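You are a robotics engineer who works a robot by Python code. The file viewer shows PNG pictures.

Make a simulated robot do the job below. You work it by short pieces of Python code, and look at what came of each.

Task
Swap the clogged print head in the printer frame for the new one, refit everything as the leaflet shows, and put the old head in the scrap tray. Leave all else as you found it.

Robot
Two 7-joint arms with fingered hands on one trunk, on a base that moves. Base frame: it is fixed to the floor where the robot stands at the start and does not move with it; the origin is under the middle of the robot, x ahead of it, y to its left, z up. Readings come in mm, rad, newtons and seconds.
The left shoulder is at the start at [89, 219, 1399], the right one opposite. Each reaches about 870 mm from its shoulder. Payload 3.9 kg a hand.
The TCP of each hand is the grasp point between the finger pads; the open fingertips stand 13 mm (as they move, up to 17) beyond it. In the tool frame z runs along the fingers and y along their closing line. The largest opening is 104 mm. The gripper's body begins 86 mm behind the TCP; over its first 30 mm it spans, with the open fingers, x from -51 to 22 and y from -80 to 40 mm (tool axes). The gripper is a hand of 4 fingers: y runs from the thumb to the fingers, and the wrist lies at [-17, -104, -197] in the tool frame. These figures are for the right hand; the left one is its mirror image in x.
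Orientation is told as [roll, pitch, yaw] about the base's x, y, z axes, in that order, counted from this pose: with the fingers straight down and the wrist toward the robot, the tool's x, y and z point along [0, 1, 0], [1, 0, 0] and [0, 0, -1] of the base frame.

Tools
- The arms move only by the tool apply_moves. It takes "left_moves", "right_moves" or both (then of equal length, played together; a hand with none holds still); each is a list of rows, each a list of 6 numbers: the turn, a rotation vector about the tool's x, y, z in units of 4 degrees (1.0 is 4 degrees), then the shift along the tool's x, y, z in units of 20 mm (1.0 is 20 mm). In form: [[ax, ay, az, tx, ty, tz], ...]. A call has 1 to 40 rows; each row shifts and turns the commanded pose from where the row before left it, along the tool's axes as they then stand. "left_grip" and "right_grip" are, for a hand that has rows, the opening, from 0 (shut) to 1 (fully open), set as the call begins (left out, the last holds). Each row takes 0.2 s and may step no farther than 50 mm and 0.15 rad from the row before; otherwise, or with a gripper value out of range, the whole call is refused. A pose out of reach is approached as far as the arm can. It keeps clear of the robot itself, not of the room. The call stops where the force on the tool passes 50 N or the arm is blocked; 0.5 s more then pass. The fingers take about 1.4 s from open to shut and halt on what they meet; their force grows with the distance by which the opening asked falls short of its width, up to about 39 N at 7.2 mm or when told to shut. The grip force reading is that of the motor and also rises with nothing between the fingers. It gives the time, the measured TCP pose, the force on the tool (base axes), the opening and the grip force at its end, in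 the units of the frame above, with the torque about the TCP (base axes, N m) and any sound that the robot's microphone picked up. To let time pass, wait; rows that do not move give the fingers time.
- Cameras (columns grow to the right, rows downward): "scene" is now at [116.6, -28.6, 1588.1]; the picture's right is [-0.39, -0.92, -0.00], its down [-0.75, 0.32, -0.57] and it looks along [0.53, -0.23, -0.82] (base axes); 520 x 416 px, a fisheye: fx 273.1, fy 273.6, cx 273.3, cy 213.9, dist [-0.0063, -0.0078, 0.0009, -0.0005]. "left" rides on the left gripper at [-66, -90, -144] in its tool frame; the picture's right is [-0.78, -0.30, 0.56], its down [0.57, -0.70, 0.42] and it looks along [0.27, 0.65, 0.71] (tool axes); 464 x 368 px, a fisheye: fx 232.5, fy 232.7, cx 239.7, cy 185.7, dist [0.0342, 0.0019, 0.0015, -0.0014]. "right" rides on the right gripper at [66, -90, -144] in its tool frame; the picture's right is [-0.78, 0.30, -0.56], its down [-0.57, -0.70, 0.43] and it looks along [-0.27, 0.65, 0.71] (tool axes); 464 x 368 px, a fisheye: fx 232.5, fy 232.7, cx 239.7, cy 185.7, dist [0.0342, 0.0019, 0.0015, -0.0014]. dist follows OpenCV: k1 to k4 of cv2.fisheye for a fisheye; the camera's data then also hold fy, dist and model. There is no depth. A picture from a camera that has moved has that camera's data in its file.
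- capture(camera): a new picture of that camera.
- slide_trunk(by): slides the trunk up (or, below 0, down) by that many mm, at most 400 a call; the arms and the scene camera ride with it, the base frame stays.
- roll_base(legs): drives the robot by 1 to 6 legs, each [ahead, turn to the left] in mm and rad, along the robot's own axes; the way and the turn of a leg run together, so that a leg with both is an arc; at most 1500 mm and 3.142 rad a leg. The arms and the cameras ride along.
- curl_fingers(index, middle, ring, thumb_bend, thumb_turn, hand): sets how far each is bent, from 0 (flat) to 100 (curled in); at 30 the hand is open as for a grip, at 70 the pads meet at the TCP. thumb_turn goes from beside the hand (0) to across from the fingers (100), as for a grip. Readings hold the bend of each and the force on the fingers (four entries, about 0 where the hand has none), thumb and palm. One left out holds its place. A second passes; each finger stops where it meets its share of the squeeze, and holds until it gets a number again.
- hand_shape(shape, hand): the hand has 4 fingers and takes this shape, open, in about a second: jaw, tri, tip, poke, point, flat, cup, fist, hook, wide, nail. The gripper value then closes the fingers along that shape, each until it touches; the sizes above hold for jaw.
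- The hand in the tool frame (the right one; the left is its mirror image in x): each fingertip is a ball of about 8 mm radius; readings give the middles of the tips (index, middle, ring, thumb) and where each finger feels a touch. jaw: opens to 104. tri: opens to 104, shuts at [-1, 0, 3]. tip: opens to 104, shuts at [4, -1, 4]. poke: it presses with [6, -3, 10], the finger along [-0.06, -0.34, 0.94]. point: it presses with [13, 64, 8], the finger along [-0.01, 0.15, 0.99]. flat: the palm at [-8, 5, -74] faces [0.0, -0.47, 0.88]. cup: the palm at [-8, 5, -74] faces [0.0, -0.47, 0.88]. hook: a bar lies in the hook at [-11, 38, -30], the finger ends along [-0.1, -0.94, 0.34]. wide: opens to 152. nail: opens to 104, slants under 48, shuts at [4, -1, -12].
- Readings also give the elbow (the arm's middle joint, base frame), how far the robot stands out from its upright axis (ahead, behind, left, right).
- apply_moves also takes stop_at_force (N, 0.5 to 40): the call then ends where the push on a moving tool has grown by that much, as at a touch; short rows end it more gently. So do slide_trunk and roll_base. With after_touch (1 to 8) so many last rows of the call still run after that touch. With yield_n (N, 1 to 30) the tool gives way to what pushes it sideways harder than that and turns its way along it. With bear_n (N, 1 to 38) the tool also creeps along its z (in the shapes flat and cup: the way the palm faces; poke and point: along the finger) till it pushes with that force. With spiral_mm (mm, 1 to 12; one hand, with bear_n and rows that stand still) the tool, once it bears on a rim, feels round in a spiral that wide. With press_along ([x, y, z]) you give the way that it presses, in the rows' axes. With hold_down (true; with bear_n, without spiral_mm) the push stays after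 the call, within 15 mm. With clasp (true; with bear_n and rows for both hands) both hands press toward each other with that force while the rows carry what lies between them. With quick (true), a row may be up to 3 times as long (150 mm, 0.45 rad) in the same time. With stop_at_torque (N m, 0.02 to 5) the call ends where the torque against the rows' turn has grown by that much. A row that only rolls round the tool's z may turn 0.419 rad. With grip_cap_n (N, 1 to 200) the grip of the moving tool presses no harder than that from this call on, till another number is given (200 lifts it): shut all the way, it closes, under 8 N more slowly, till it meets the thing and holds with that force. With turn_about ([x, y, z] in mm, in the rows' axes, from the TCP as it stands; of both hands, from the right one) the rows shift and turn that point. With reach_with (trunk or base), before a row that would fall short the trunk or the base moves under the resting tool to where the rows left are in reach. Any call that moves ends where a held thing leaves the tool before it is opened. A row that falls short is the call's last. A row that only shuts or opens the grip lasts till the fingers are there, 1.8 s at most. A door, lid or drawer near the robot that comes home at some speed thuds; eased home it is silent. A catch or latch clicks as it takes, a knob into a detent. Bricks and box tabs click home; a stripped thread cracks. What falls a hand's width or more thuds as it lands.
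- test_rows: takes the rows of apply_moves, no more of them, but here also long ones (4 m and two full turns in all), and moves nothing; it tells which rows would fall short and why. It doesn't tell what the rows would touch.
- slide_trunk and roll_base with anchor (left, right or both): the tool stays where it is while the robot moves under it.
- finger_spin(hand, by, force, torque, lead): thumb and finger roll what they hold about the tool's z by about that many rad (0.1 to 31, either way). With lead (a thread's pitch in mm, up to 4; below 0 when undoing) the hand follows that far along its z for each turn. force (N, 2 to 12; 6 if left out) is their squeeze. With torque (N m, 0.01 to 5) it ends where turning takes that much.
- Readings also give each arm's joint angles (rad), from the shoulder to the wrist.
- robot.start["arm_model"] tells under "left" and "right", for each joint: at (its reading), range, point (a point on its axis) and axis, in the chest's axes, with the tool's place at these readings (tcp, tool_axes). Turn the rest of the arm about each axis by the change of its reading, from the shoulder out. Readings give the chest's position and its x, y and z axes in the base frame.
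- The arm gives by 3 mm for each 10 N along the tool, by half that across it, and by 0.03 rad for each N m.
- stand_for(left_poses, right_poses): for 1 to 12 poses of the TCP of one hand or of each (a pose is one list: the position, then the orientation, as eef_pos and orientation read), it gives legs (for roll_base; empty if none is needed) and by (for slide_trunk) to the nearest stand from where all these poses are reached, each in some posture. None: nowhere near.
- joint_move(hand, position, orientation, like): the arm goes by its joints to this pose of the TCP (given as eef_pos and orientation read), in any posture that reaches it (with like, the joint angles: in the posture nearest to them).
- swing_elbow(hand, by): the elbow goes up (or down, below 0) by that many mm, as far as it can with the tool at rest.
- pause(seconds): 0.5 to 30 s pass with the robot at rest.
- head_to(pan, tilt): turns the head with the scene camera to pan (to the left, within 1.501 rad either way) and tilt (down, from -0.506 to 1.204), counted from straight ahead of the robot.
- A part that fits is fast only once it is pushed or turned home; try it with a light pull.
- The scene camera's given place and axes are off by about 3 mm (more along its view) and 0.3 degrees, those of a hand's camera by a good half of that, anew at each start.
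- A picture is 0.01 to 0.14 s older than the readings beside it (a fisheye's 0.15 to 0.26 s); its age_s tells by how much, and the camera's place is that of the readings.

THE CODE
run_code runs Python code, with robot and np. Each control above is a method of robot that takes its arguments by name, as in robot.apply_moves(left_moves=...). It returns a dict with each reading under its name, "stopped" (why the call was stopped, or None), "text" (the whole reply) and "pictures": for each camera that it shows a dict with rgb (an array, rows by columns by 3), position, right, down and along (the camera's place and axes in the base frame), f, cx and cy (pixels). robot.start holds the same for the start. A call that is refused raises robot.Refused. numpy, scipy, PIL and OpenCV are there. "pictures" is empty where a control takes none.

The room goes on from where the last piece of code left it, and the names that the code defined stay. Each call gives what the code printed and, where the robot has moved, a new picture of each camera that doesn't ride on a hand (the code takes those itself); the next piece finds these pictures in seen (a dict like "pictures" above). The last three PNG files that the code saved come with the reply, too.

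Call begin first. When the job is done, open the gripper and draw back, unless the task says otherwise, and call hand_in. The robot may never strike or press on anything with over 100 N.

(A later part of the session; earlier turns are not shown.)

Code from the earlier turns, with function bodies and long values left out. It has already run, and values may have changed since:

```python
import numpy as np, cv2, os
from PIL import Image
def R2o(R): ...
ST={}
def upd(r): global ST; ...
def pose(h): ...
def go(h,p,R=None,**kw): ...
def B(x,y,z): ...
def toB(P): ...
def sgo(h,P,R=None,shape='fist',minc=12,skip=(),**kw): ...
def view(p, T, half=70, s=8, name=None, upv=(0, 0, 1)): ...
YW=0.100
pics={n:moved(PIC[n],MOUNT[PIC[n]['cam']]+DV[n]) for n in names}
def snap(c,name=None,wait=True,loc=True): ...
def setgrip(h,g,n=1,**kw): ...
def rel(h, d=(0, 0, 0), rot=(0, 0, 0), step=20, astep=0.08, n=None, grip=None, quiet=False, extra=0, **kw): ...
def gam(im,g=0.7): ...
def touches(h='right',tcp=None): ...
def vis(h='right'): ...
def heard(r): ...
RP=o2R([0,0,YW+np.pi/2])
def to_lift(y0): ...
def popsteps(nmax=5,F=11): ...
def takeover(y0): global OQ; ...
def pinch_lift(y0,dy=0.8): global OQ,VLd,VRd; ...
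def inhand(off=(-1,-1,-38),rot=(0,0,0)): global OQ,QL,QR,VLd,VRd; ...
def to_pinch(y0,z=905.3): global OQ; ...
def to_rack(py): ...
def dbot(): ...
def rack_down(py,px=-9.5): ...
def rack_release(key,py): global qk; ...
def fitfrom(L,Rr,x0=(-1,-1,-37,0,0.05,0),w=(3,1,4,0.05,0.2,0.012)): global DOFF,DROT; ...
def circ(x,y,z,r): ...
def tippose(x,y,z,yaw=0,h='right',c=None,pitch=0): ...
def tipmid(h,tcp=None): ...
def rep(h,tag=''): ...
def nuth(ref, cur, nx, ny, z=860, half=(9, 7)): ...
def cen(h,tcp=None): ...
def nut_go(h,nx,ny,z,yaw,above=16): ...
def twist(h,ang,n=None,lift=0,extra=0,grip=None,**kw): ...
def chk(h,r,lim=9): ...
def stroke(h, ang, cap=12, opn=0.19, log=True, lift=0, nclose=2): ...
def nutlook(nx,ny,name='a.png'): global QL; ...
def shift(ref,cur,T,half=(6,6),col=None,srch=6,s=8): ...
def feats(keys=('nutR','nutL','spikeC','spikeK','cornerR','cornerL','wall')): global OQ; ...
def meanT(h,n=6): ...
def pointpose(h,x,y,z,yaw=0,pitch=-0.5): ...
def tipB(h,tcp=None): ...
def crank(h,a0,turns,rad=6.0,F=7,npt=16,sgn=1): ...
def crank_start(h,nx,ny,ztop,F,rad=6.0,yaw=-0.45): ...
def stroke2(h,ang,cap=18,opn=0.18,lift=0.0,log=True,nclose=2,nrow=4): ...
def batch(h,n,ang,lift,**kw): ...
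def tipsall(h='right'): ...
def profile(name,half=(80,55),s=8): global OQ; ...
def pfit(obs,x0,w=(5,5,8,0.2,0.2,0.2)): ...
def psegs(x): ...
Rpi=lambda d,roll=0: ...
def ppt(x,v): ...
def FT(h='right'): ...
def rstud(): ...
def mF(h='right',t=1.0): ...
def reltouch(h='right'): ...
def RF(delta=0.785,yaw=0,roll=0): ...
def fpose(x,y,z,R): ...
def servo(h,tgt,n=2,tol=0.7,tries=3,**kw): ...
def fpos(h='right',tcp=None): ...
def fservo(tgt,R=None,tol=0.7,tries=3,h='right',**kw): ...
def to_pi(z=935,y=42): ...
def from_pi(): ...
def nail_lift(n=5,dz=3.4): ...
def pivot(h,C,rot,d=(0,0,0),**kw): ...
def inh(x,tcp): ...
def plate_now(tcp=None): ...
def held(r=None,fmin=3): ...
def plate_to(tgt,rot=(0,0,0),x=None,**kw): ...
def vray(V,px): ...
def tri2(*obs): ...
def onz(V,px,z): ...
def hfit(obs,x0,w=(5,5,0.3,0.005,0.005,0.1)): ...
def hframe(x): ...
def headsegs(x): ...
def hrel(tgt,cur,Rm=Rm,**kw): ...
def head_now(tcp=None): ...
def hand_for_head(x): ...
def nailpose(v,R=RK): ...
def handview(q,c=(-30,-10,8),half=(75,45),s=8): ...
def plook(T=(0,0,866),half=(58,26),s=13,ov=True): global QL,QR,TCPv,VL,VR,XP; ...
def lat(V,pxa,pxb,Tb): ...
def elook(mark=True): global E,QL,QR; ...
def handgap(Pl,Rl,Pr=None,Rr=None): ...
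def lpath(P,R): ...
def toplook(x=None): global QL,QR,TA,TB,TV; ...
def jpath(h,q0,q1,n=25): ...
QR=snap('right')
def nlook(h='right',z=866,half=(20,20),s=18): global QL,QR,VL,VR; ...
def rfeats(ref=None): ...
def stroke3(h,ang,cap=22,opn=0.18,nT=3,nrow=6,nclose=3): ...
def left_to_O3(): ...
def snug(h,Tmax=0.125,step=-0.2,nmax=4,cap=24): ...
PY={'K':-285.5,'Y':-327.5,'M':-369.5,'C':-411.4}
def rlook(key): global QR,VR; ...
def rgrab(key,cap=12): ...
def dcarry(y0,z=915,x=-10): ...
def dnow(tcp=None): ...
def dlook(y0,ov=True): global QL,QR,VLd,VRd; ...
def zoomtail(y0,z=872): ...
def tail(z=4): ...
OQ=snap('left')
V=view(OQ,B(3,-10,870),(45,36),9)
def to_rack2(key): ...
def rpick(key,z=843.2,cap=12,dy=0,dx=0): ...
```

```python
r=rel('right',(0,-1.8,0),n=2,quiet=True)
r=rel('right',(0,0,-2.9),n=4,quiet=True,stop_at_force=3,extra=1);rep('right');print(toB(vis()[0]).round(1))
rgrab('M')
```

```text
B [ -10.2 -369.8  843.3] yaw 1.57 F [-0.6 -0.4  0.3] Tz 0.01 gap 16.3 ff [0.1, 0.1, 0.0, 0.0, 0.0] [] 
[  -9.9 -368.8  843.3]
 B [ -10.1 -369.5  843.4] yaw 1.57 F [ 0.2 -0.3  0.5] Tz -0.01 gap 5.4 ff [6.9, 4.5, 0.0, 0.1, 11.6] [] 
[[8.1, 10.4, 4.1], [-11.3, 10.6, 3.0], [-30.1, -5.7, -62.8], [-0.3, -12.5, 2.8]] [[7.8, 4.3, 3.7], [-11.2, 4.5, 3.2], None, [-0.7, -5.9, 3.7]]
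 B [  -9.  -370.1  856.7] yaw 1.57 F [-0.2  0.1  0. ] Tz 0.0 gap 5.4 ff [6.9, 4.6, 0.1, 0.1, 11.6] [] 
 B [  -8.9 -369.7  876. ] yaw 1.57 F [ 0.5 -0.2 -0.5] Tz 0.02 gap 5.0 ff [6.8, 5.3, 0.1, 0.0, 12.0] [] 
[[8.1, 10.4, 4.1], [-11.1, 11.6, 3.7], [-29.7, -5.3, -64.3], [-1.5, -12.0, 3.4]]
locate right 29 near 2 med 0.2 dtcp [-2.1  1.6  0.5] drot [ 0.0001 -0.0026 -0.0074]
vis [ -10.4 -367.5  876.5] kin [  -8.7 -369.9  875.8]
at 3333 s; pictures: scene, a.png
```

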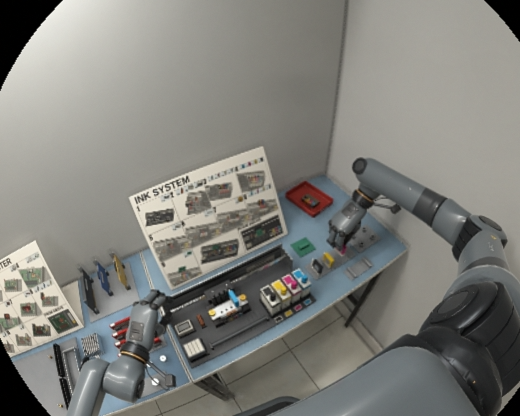

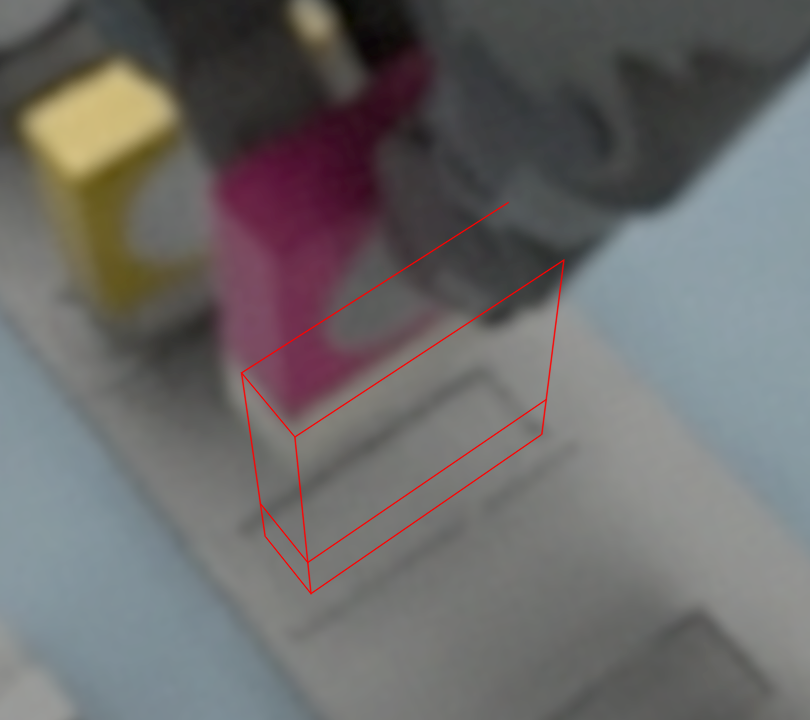

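```python
dcarry(-7,z=935,x=-2)
inhand(off=(1,-1,-38.8));print(toB(QR['tcp'][0]),R2o(QR['tcp'][1])-[0,0,YW])
```

```text
B [ -1.8  -8.2 936. ] yaw 1.57 F [0.5 0.1 0.7] Tz -0.04 gap 6.1 ff [7.4, 5.2, 0.0, 0.0, 12.3] [] 
[0.546, 0.941, -0.82, 2.08, 1.435, -1.124, -0.71] [326.3, -428.8, 1149.5]
locate left 37 near 1 med 0.08 dtcp [-0.6 -2.1  0.6] drot [0.0021 0.0008 0.0009]
locate right 8 near 1 med 0.16 dtcp [-2.4  0.9 -0.1] drot [ 0.0022 -0.0038 -0.0035]
[ -3.56069141  -8.31242581 934.92810902] [-0.00454754  0.00062063  1.56916728]
at 3342 s; pictures: scene, a.png, b.png
```

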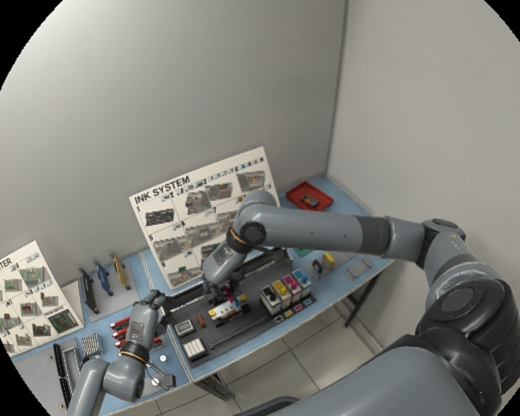

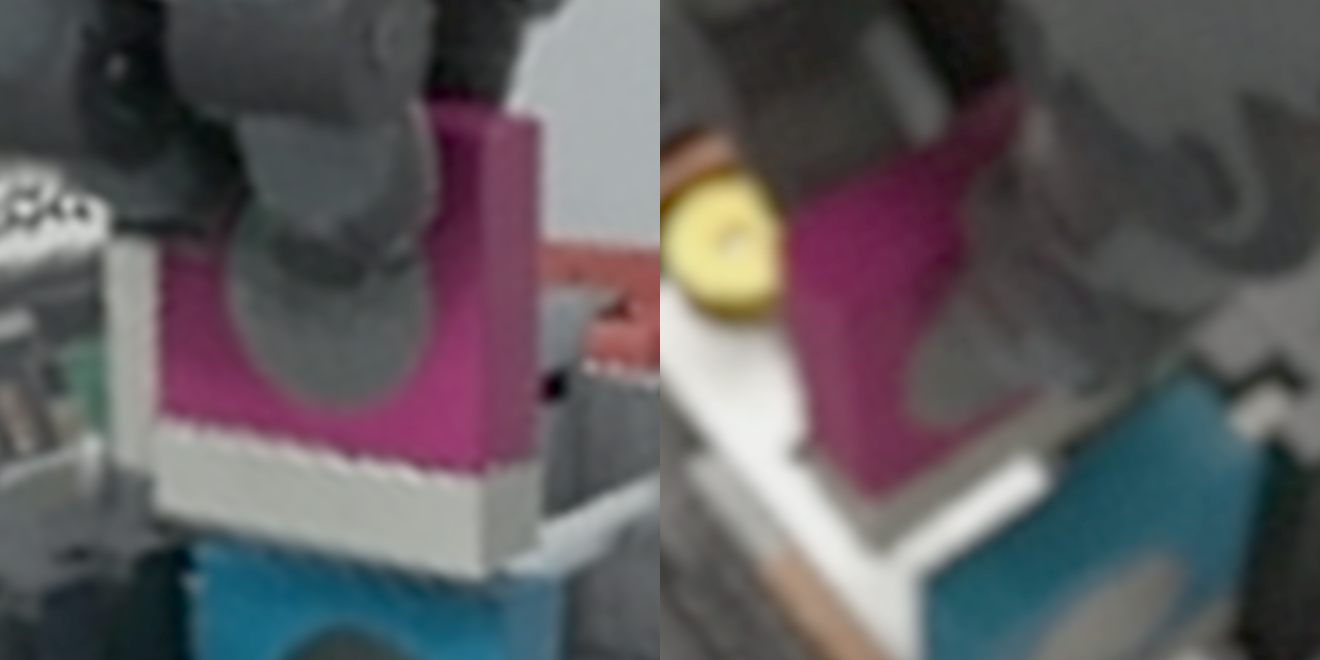

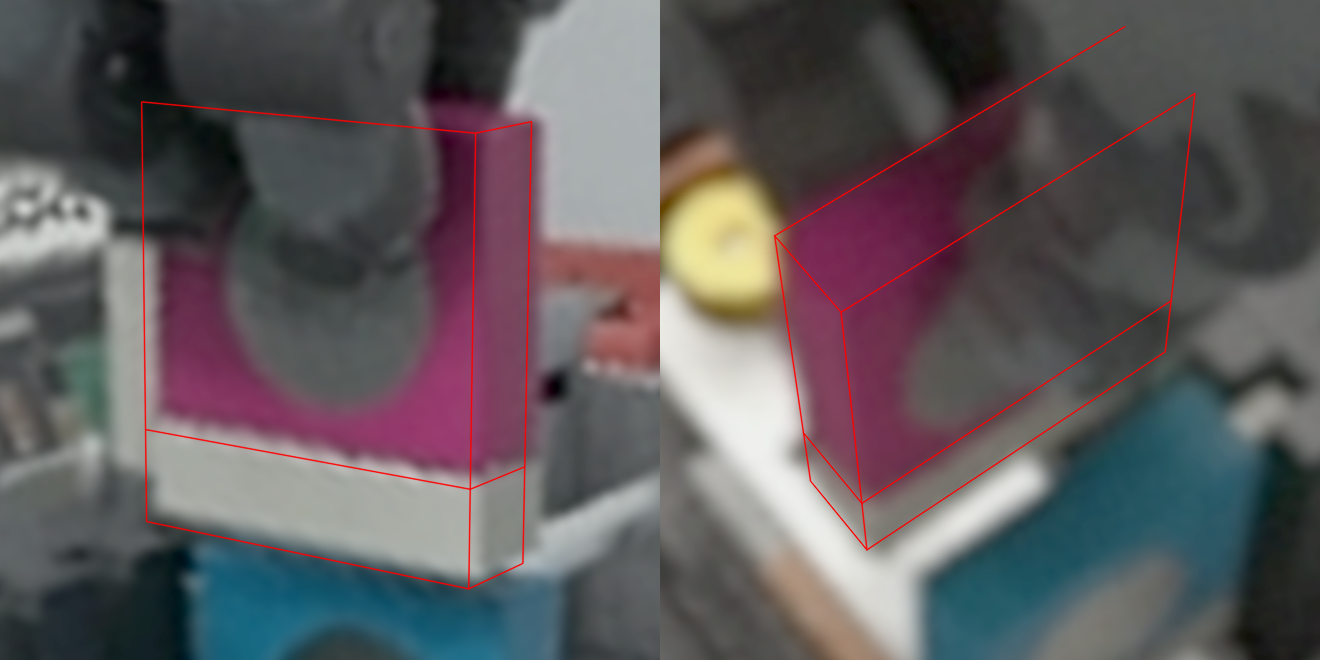

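```python
fitfrom({'oFL':(482,580),'oFR':(538,552),'bFL':(482,478),'bFR':(540,456),'bBL':(158,418),'tFR':(542,118),'tFL':(484,127),'oBL':(155,513)},{'tFL':(120,218),'tFR':(188,298),'bFR':(212,500)},x0=(1,-1,-38.5,0,0,0),w=(3,1.5,4,0.05,0.1,0.02))
def over_groove(y0):
    c,rv=dnow();t=tail();print(c.round(1),rv.round(3),t.round(1))
    r=pivot('right',t,-rv*[1,1,0.6],(25.6-t[0],y0-0.4-t[1],892.3-t[2]),n=5,extra=1,stop_at_force=3);rep('right')
    c,rv=dlook(y0);Image.open('a.png').save('b.png');print('tail',tail().round(1));V=zoomtail(y0,z=890)
over_groove(-7)
```

```text
dims [ 4.71  9.26 40.17]
[[  0.68   -2.511 -38.211  -0.029   0.009  -0.003]]
res [-0.2 -0.2 -0.3 -0.2 -0.3 -0.1 -0.5 -0.4 -0.3  0.3 -0.8 -0.8 -0.7 -0.3  0.3  0.2 -0.4  1.2 -0.4  0.9 -0.5  0.8]
[ -2.7 -10.8 896.7] [-0.029  0.005 -0.005] [ 23.5 -10.9 900.6]
 B [  0.3  -6.7 928.3] yaw 1.57 F [-0.2  0.4  0.8] Tz 0.0 gap 5.5 ff [7.3, 4.6, 0.0, 0.1, 11.9] [] 
locate right 8 near 1 med 0.18 dtcp [-0.1 -0.9 -0.5] drot [ 0.001  -0.003  -0.0046]
bottom vis [  0.1  -6.6 889.5] kin [  1.2  -8.3 890. ] rot [-0.003  0.001 -0.004]
tail [ 26.3  -6.7 893.5]
at 3344 s; pictures: scene, b.png, a.png
```

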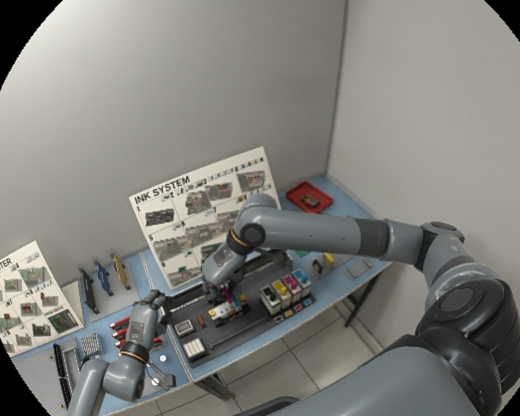

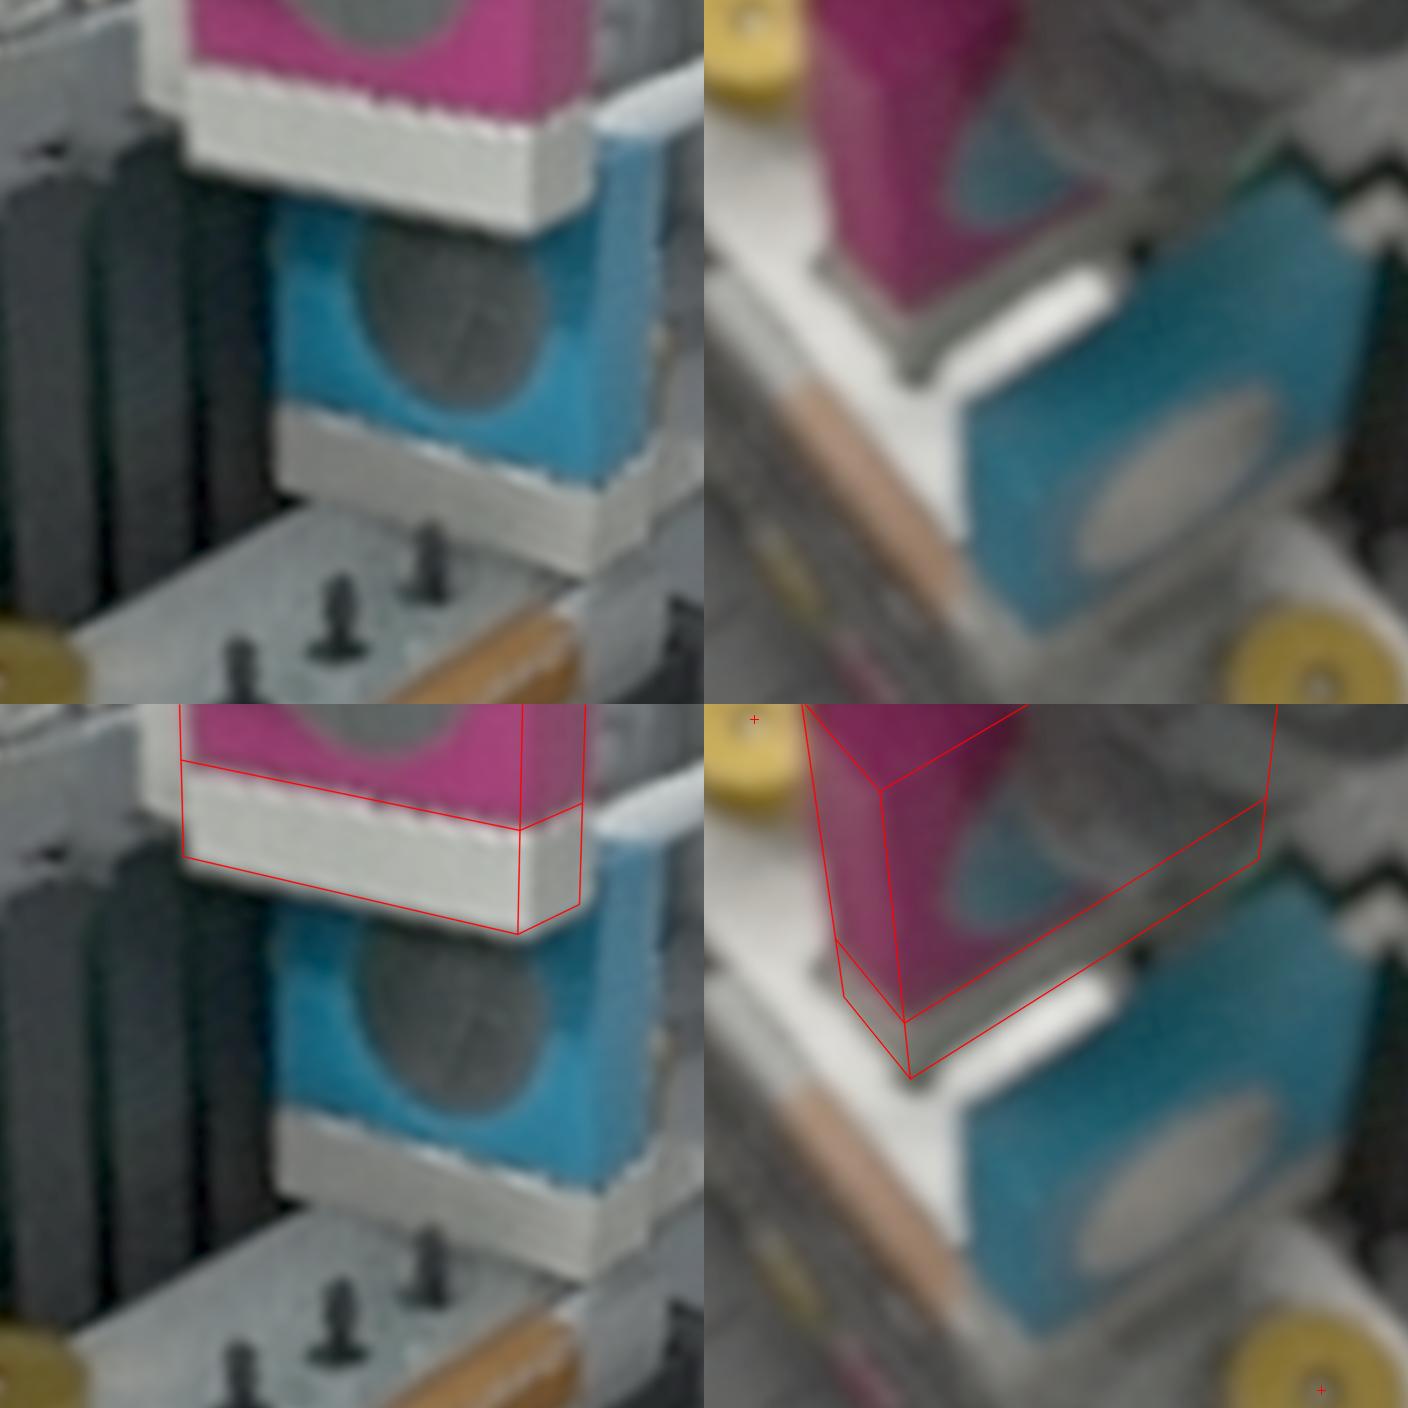

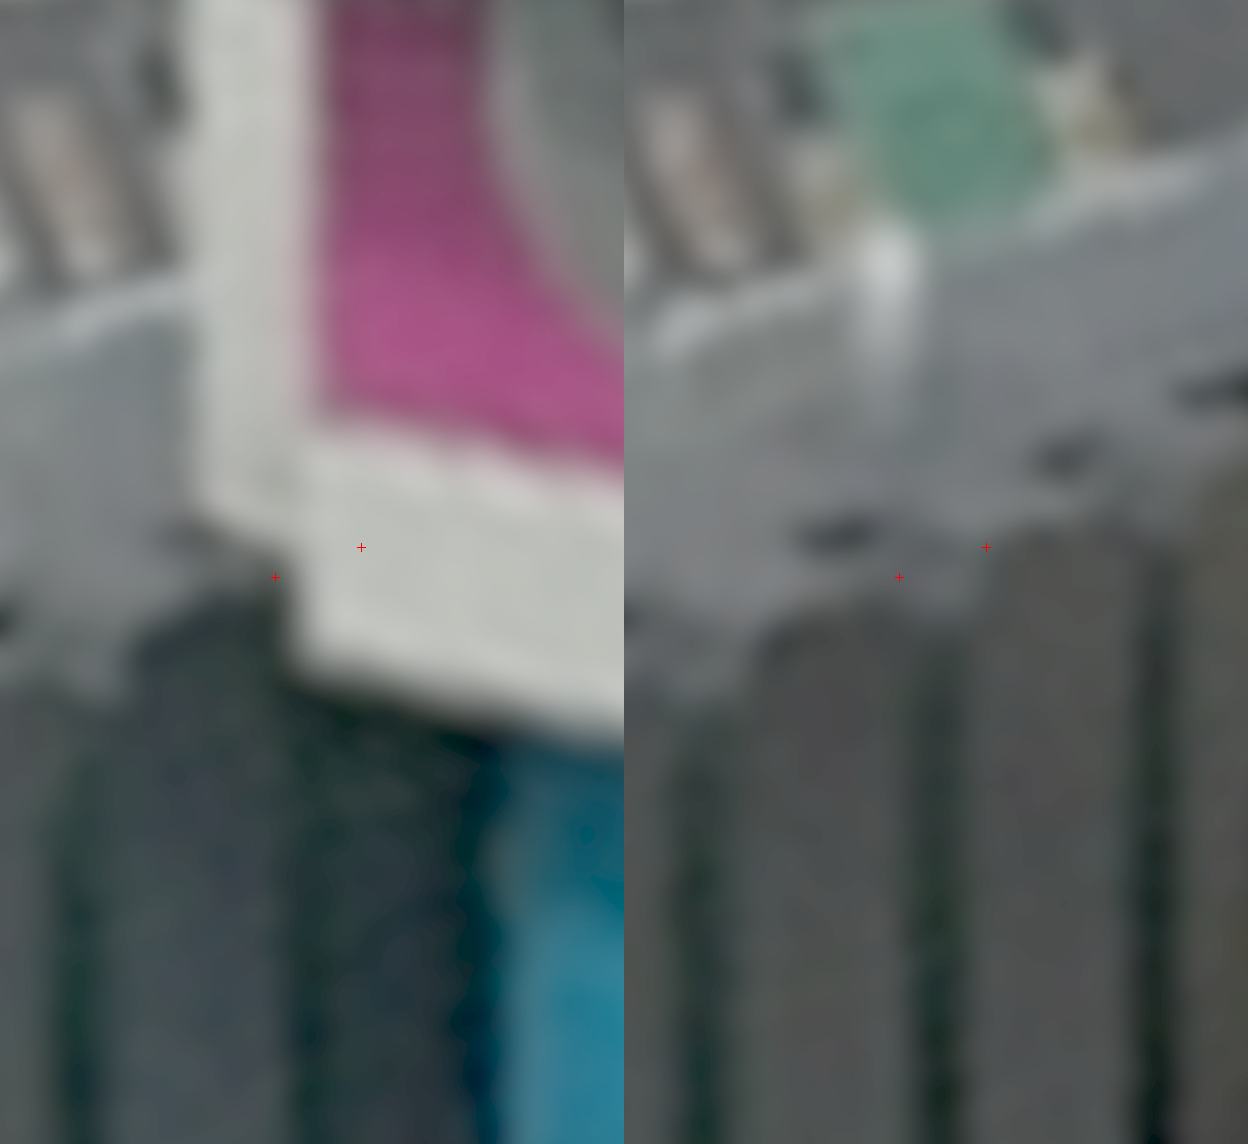

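```python
r=rel('right',(-0.6,-0.4,-1),n=2,quiet=True)
r=rel('right',(0,0,-9),n=10,stop_at_force=2.2,quiet=True,extra=1);rep('right')
c,rv=dlook(-7);Image.open('a.png').save('b.png');print('tail',tail().round(1));V=zoomtail(-7,z=885)
```

```text
B [ -0.6  -7.1 916.1] yaw 1.57 F [-0.5  0.1  0.6] Tz 0.01 gap 5.5 ff [7.3, 4.5, 0.0, 0.0, 11.8] [] 
locate right 7 near 1 med 0.2 dtcp [-1.1 -0.6  0.4] drot [ 0.0039 -0.0047 -0.0043]
bottom vis [ -0.8  -7.4 877.9] kin [  0.2  -8.7 877.8] rot [-0.003 -0.001 -0.004]
tail [ 25.4  -7.5 881.9]
at 3348 s; pictures: scene, b.png, a.png
```

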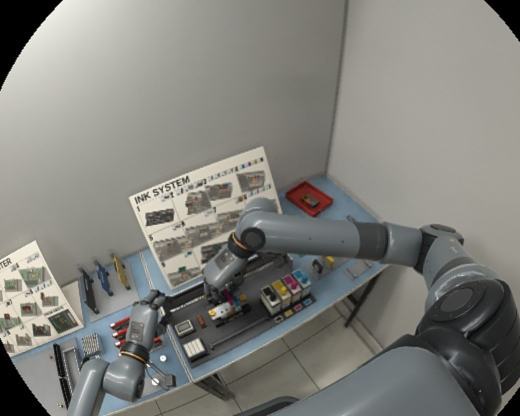

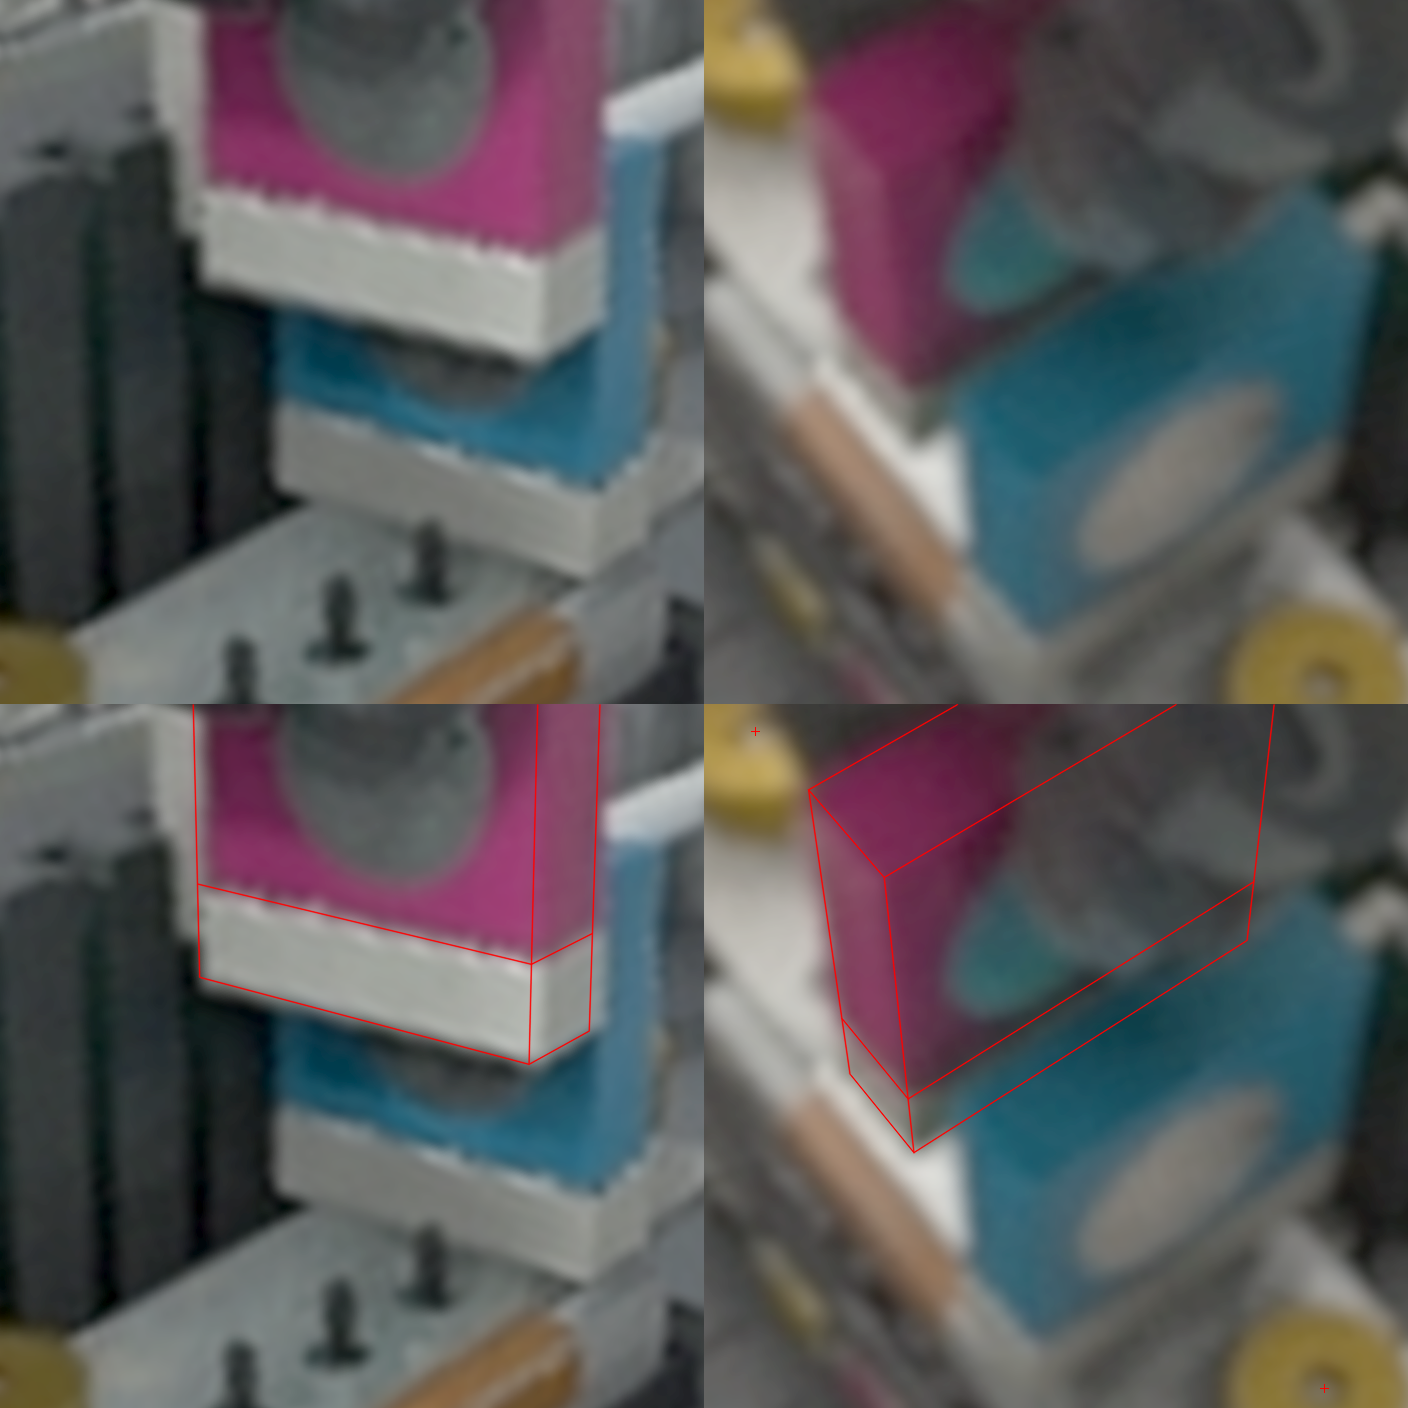

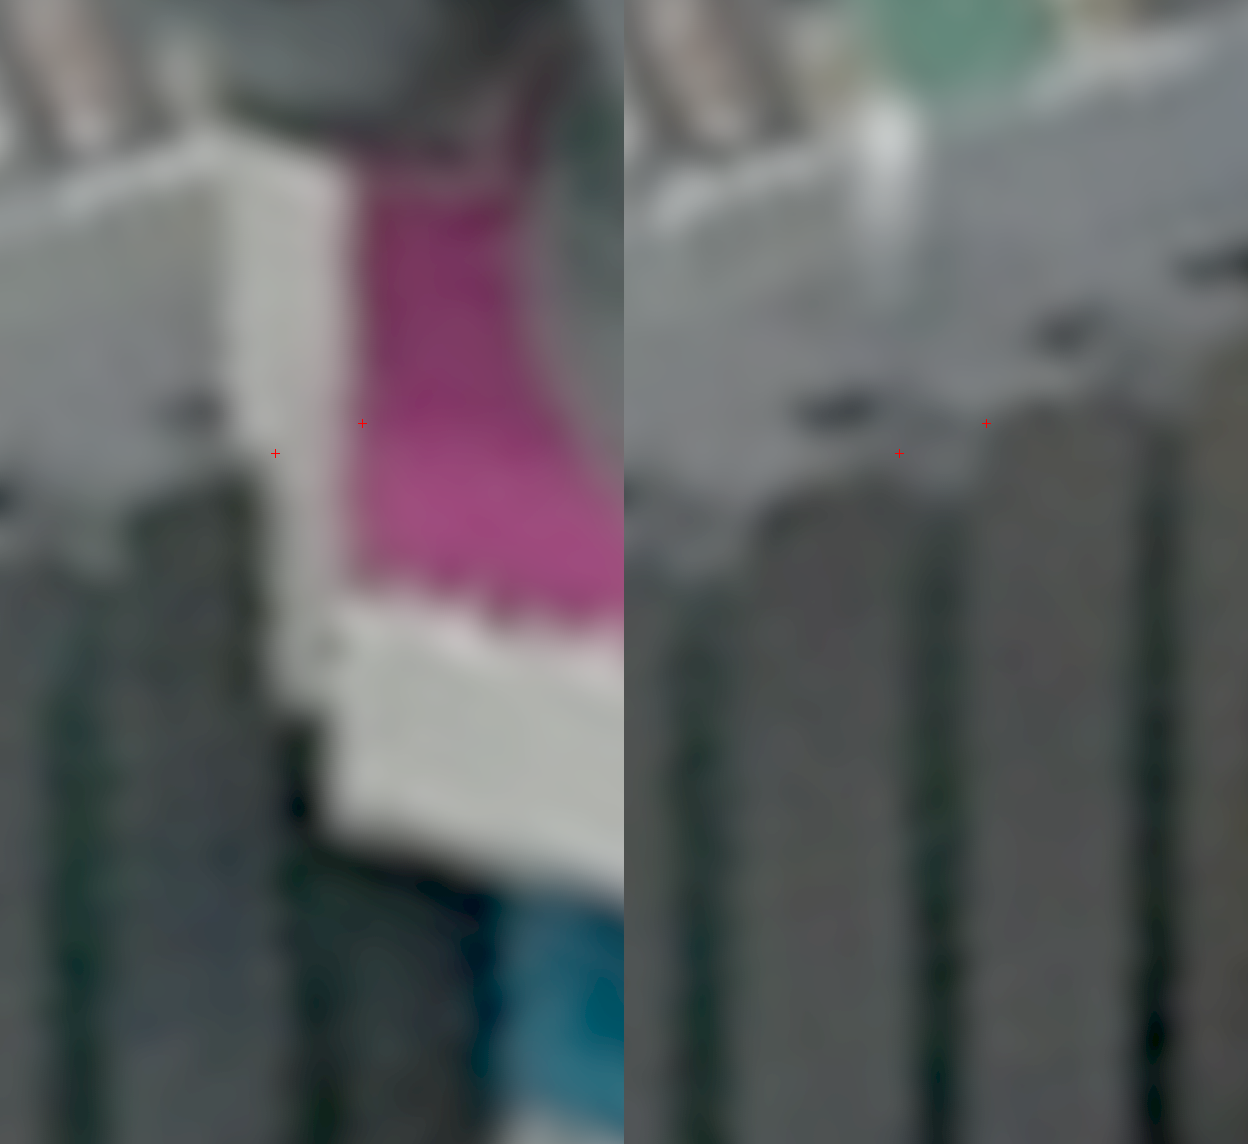

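```python
r=rel('right',(1.6,0.5,-5),n=5,stop_at_force=3,quiet=True);rep('right')
r=rel('right',(0,0,-11),n=12,stop_at_force=2.2,quiet=True,extra=1);rep('right');print(touches(),reltouch())
c,rv=dlook(-7);print('tail',tail().round(1))
```

```text
B [  1.4  -5.6 911.2] yaw 1.57 F [-0.2 -0.1  0.1] Tz 0.04 gap 5.5 ff [7.2, 4.9, 0.0, 0.0, 12.2] [] 
 B [  1.   -6.1 902.6] yaw 1.57 F [-0.4  0.1  1.1] Tz -0.02 gap 5.5 ff [7.3, 4.8, 0.0, 0.0, 13.0] [] stopped in row 13 (right hand): the force on the tool changed by as much as was asked; the commanded pose now lies on the row's line, as far along as the tool got
[[-7.0, -1.2, 899.1], [11.7, -0.9, 898.9], None, [0.7, -13.2, 899.4]] [[-0.1, -5.6, -0.5], [0.7, -5.7, 0.2], None, [0.1, 5.2, 0.1]]
locate right 4 near 0 med 0.28 dtcp [-1.   0.8 -1.1] drot [-0.0013  0.0011  0.0015]
bottom vis [  2.4  -7.3 864.3] kin [  1.9  -7.7 864.3] rot [-0.008  0.003  0.001]
tail [ 28.6  -7.2 868.2]
at 3353 s; pictures: scene, a.png
```

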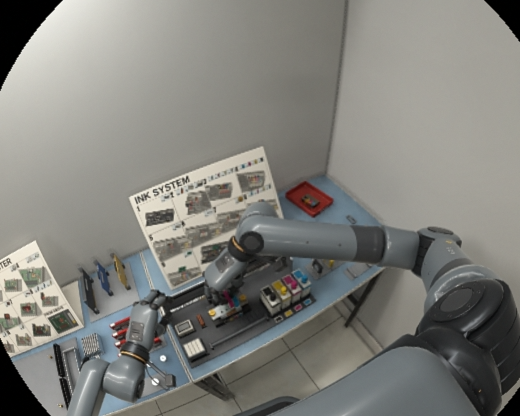

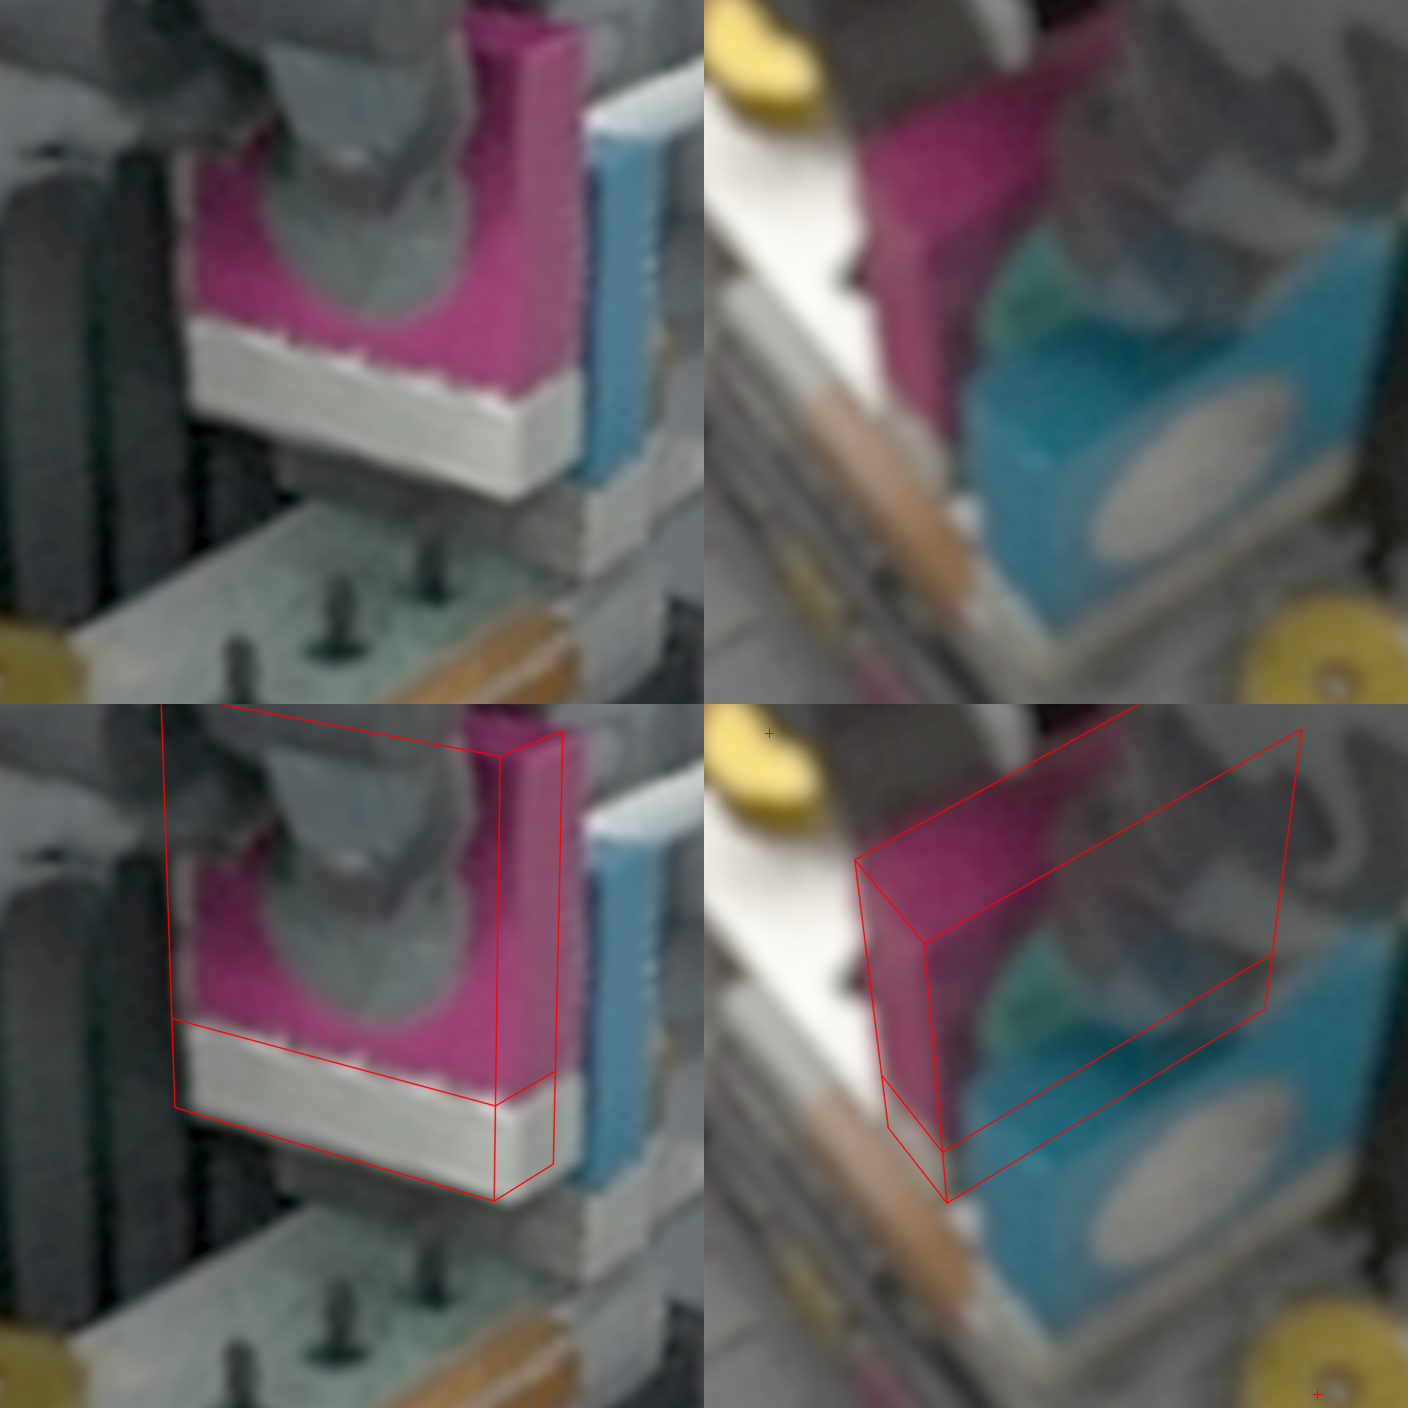

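```python
r=rel('right',(0,0,0.8),n=1,quiet=True,extra=1);rep('right')
r=setgrip('right',0.168,n=4);rep('right')
c,rv=dlook(-7,ov=False)
```

```text
B [  2.2  -6.7 903.5] yaw 1.57 F [ 0.4 -0.3  0.8] Tz -0.02 gap 5.5 ff [7.2, 4.9, 0.0, 0.1, 12.2] [] 
 B [  2.4  -6.6 903.7] yaw 1.57 F [-0.5 -0.1 -0.2] Tz 0.01 gap 16.2 ff [0.0, 0.0, 0.0, 0.0, 0.1] [] 
locate right 4 near 0 med 0.22 dtcp [-0.2  0.8 -0.2] drot [-0.0007 -0.001   0.0011]
bottom vis [  2.   -7.4 865.2] kin [  3.1  -8.2 865.3] rot [-0.006  0.002  0.001]
at 3356 s; pictures: scene, a.png
```

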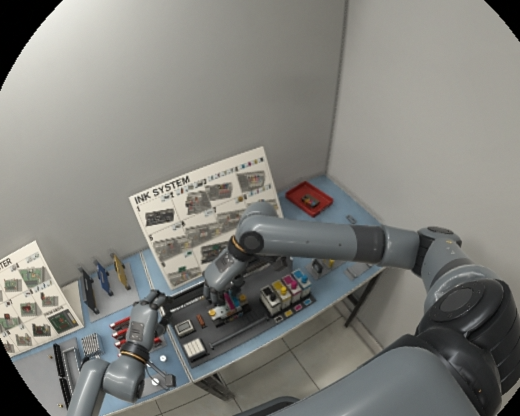

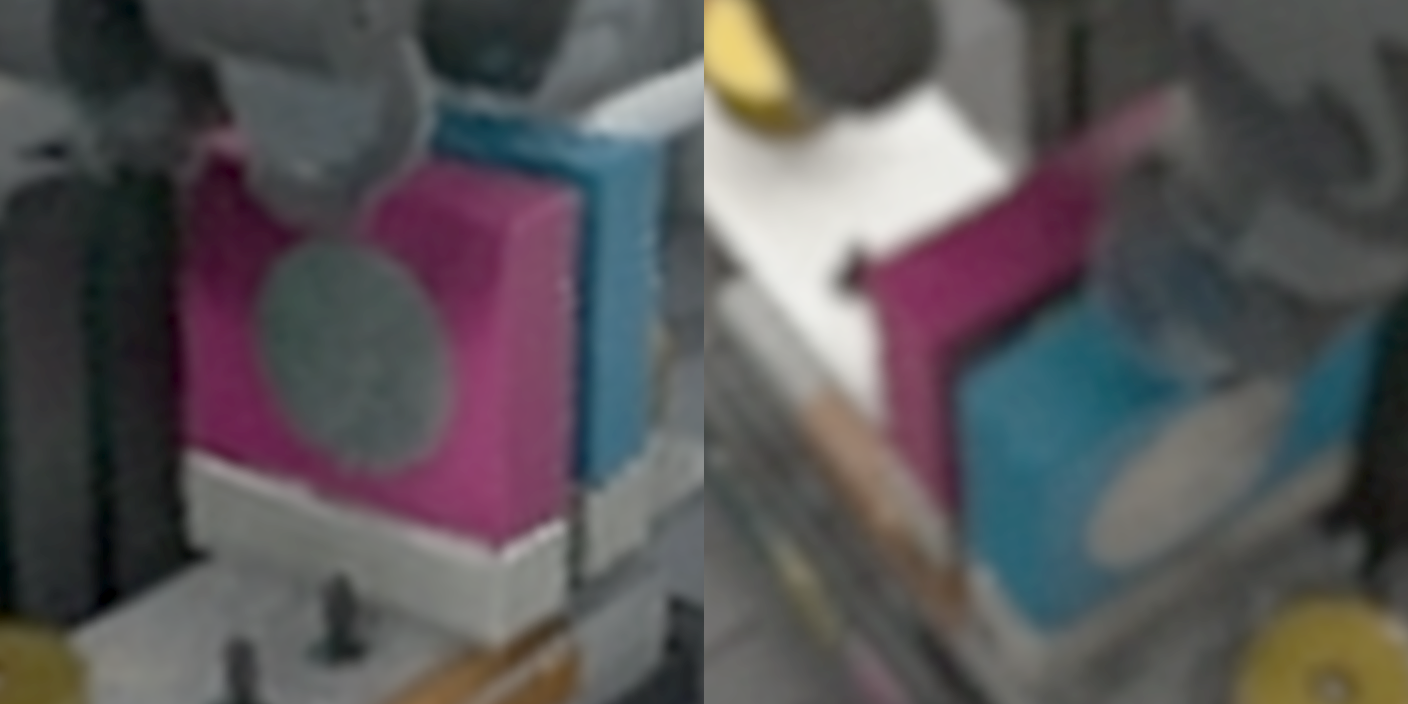

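```python
def dpress(y0,F=5):
    p=toB(pose('right')[0]);ty=np.mean([ST['right_fingertips'][i][1] for i in(0,1)])
    r=rel('right',(0,0,909-p[2]),n=2,quiet=True)
    r=rel('right',(-2.5-p[0],(y0-0.4-1.5-ty)-p[1],0),n=4,quiet=True,extra=1,stop_at_force=3);rep('right');print(tipsall())
    r=rel('right',(0,0,-9),n=10,stop_at_force=2.5,quiet=True,extra=1);rep('right');print(touches());s=heard(r)
    r=upd(robot.apply_moves(right_moves=[[0]*6]*6,bear_n=F));rep('right');print(touches());s+=heard(r)
    r=rel('right',(0,0,14),n=4,quiet=True);s+=heard(r)
    return s
print(dpress(-7))
c,rv=dlook(-7,ov=False)
```

```text
B [ -4.8 -24.8 909.6] yaw 1.57 F [-0.1  0.6 -0.6] Tz 0.02 gap 16.3 ff [0.0, 0.1, 0.1, 0.1, 0.0] [] 
[[-12.8, -8.1, 905.1], [6.5, -8.0, 906.2], [25.5, -32.8, 963.0], [-4.2, -42.5, 907.1]]
 B [ -3.6 -24.2 901.3] yaw 1.57 F [0.1 0.7 0.3] Tz -0.01 gap 17.9 ff [0.0, 0.4, 0.0, 0.0, 0.0] ['heard: snap'] stopped in row 11 (right hand): the force on the tool changed by as much as was asked; the commanded pose now lies on the row's line, as far along as the tool got
[None, [4.4, -10.0, 888.7], None, None]
 B [ -3.5 -24.1 901.3] yaw 1.57 F [-0.4  0.2  4.9] Tz 0.01 gap 17.0 ff [4.6, 0.0, 0.0, 0.0, 0.1] [] 
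[[-16.1, -7.2, 888.0], None, None, None]
['heard: snap']
locate right 5 near 2 med 0.12 dtcp [-2.2  0.8  0.3] drot [ 0.0026 -0.0012 -0.0023]
bottom vis [ -3.6 -24.4 875.5] kin [ -2.3 -26.6 875.1] rot [ 0.001  0.001 -0.003]
at 3364 s; pictures: scene, a.png
```

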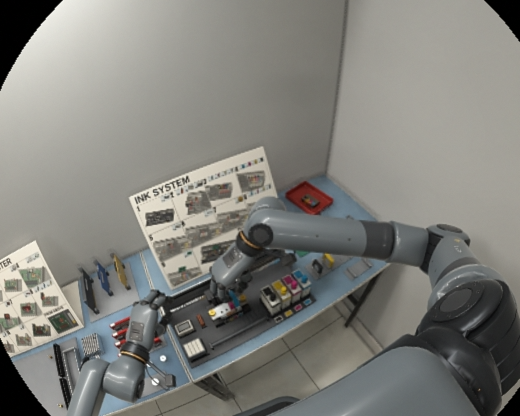

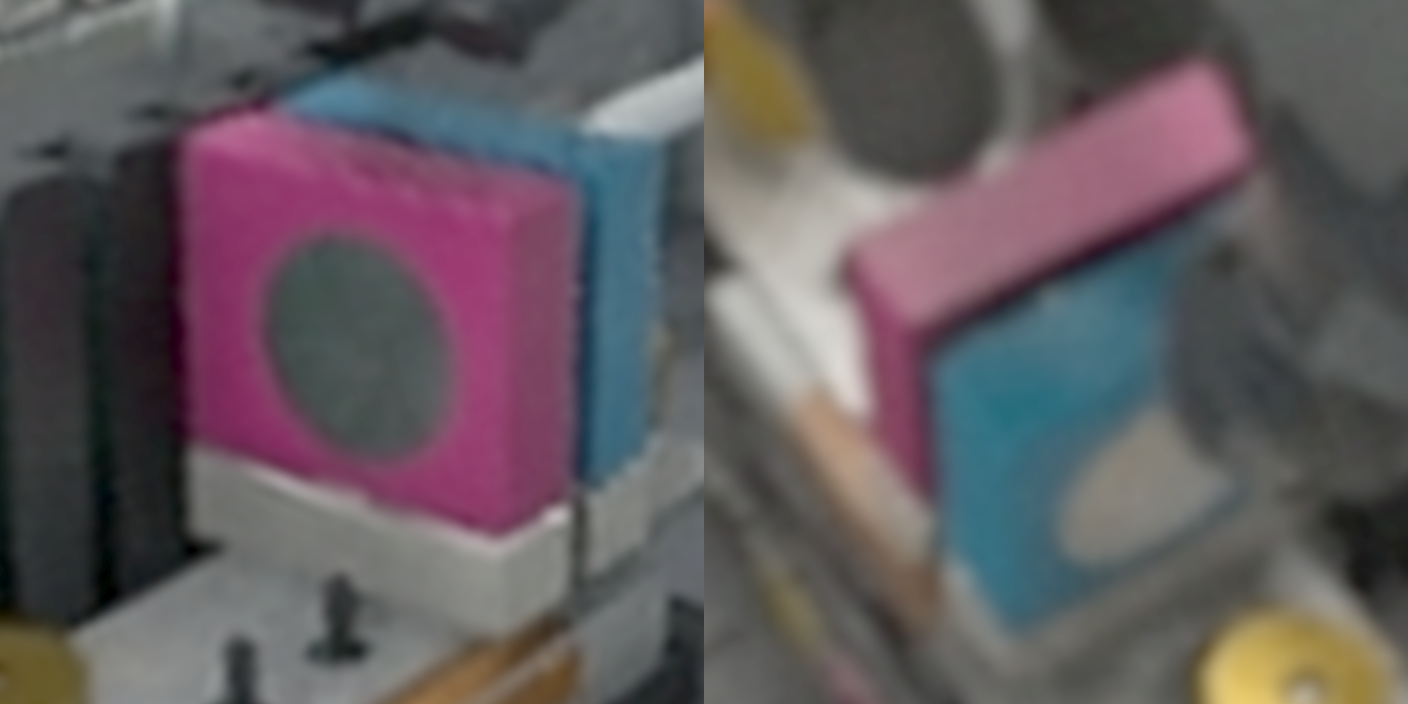

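```python
r=rel('right',(0,0,40),n=3,quiet=True)
to_rack2('Y')
```

```text
locate right 25 near 2 med 0.25 dtcp [-1.9  1.7 -0.6] drot [ 0.0012 -0.0008 -0.0049]
vis [ -11.7 -328.3  879.4] kin [ -10.1 -329.9  879.7]
at 3371 s; pictures: scene, a.png
```

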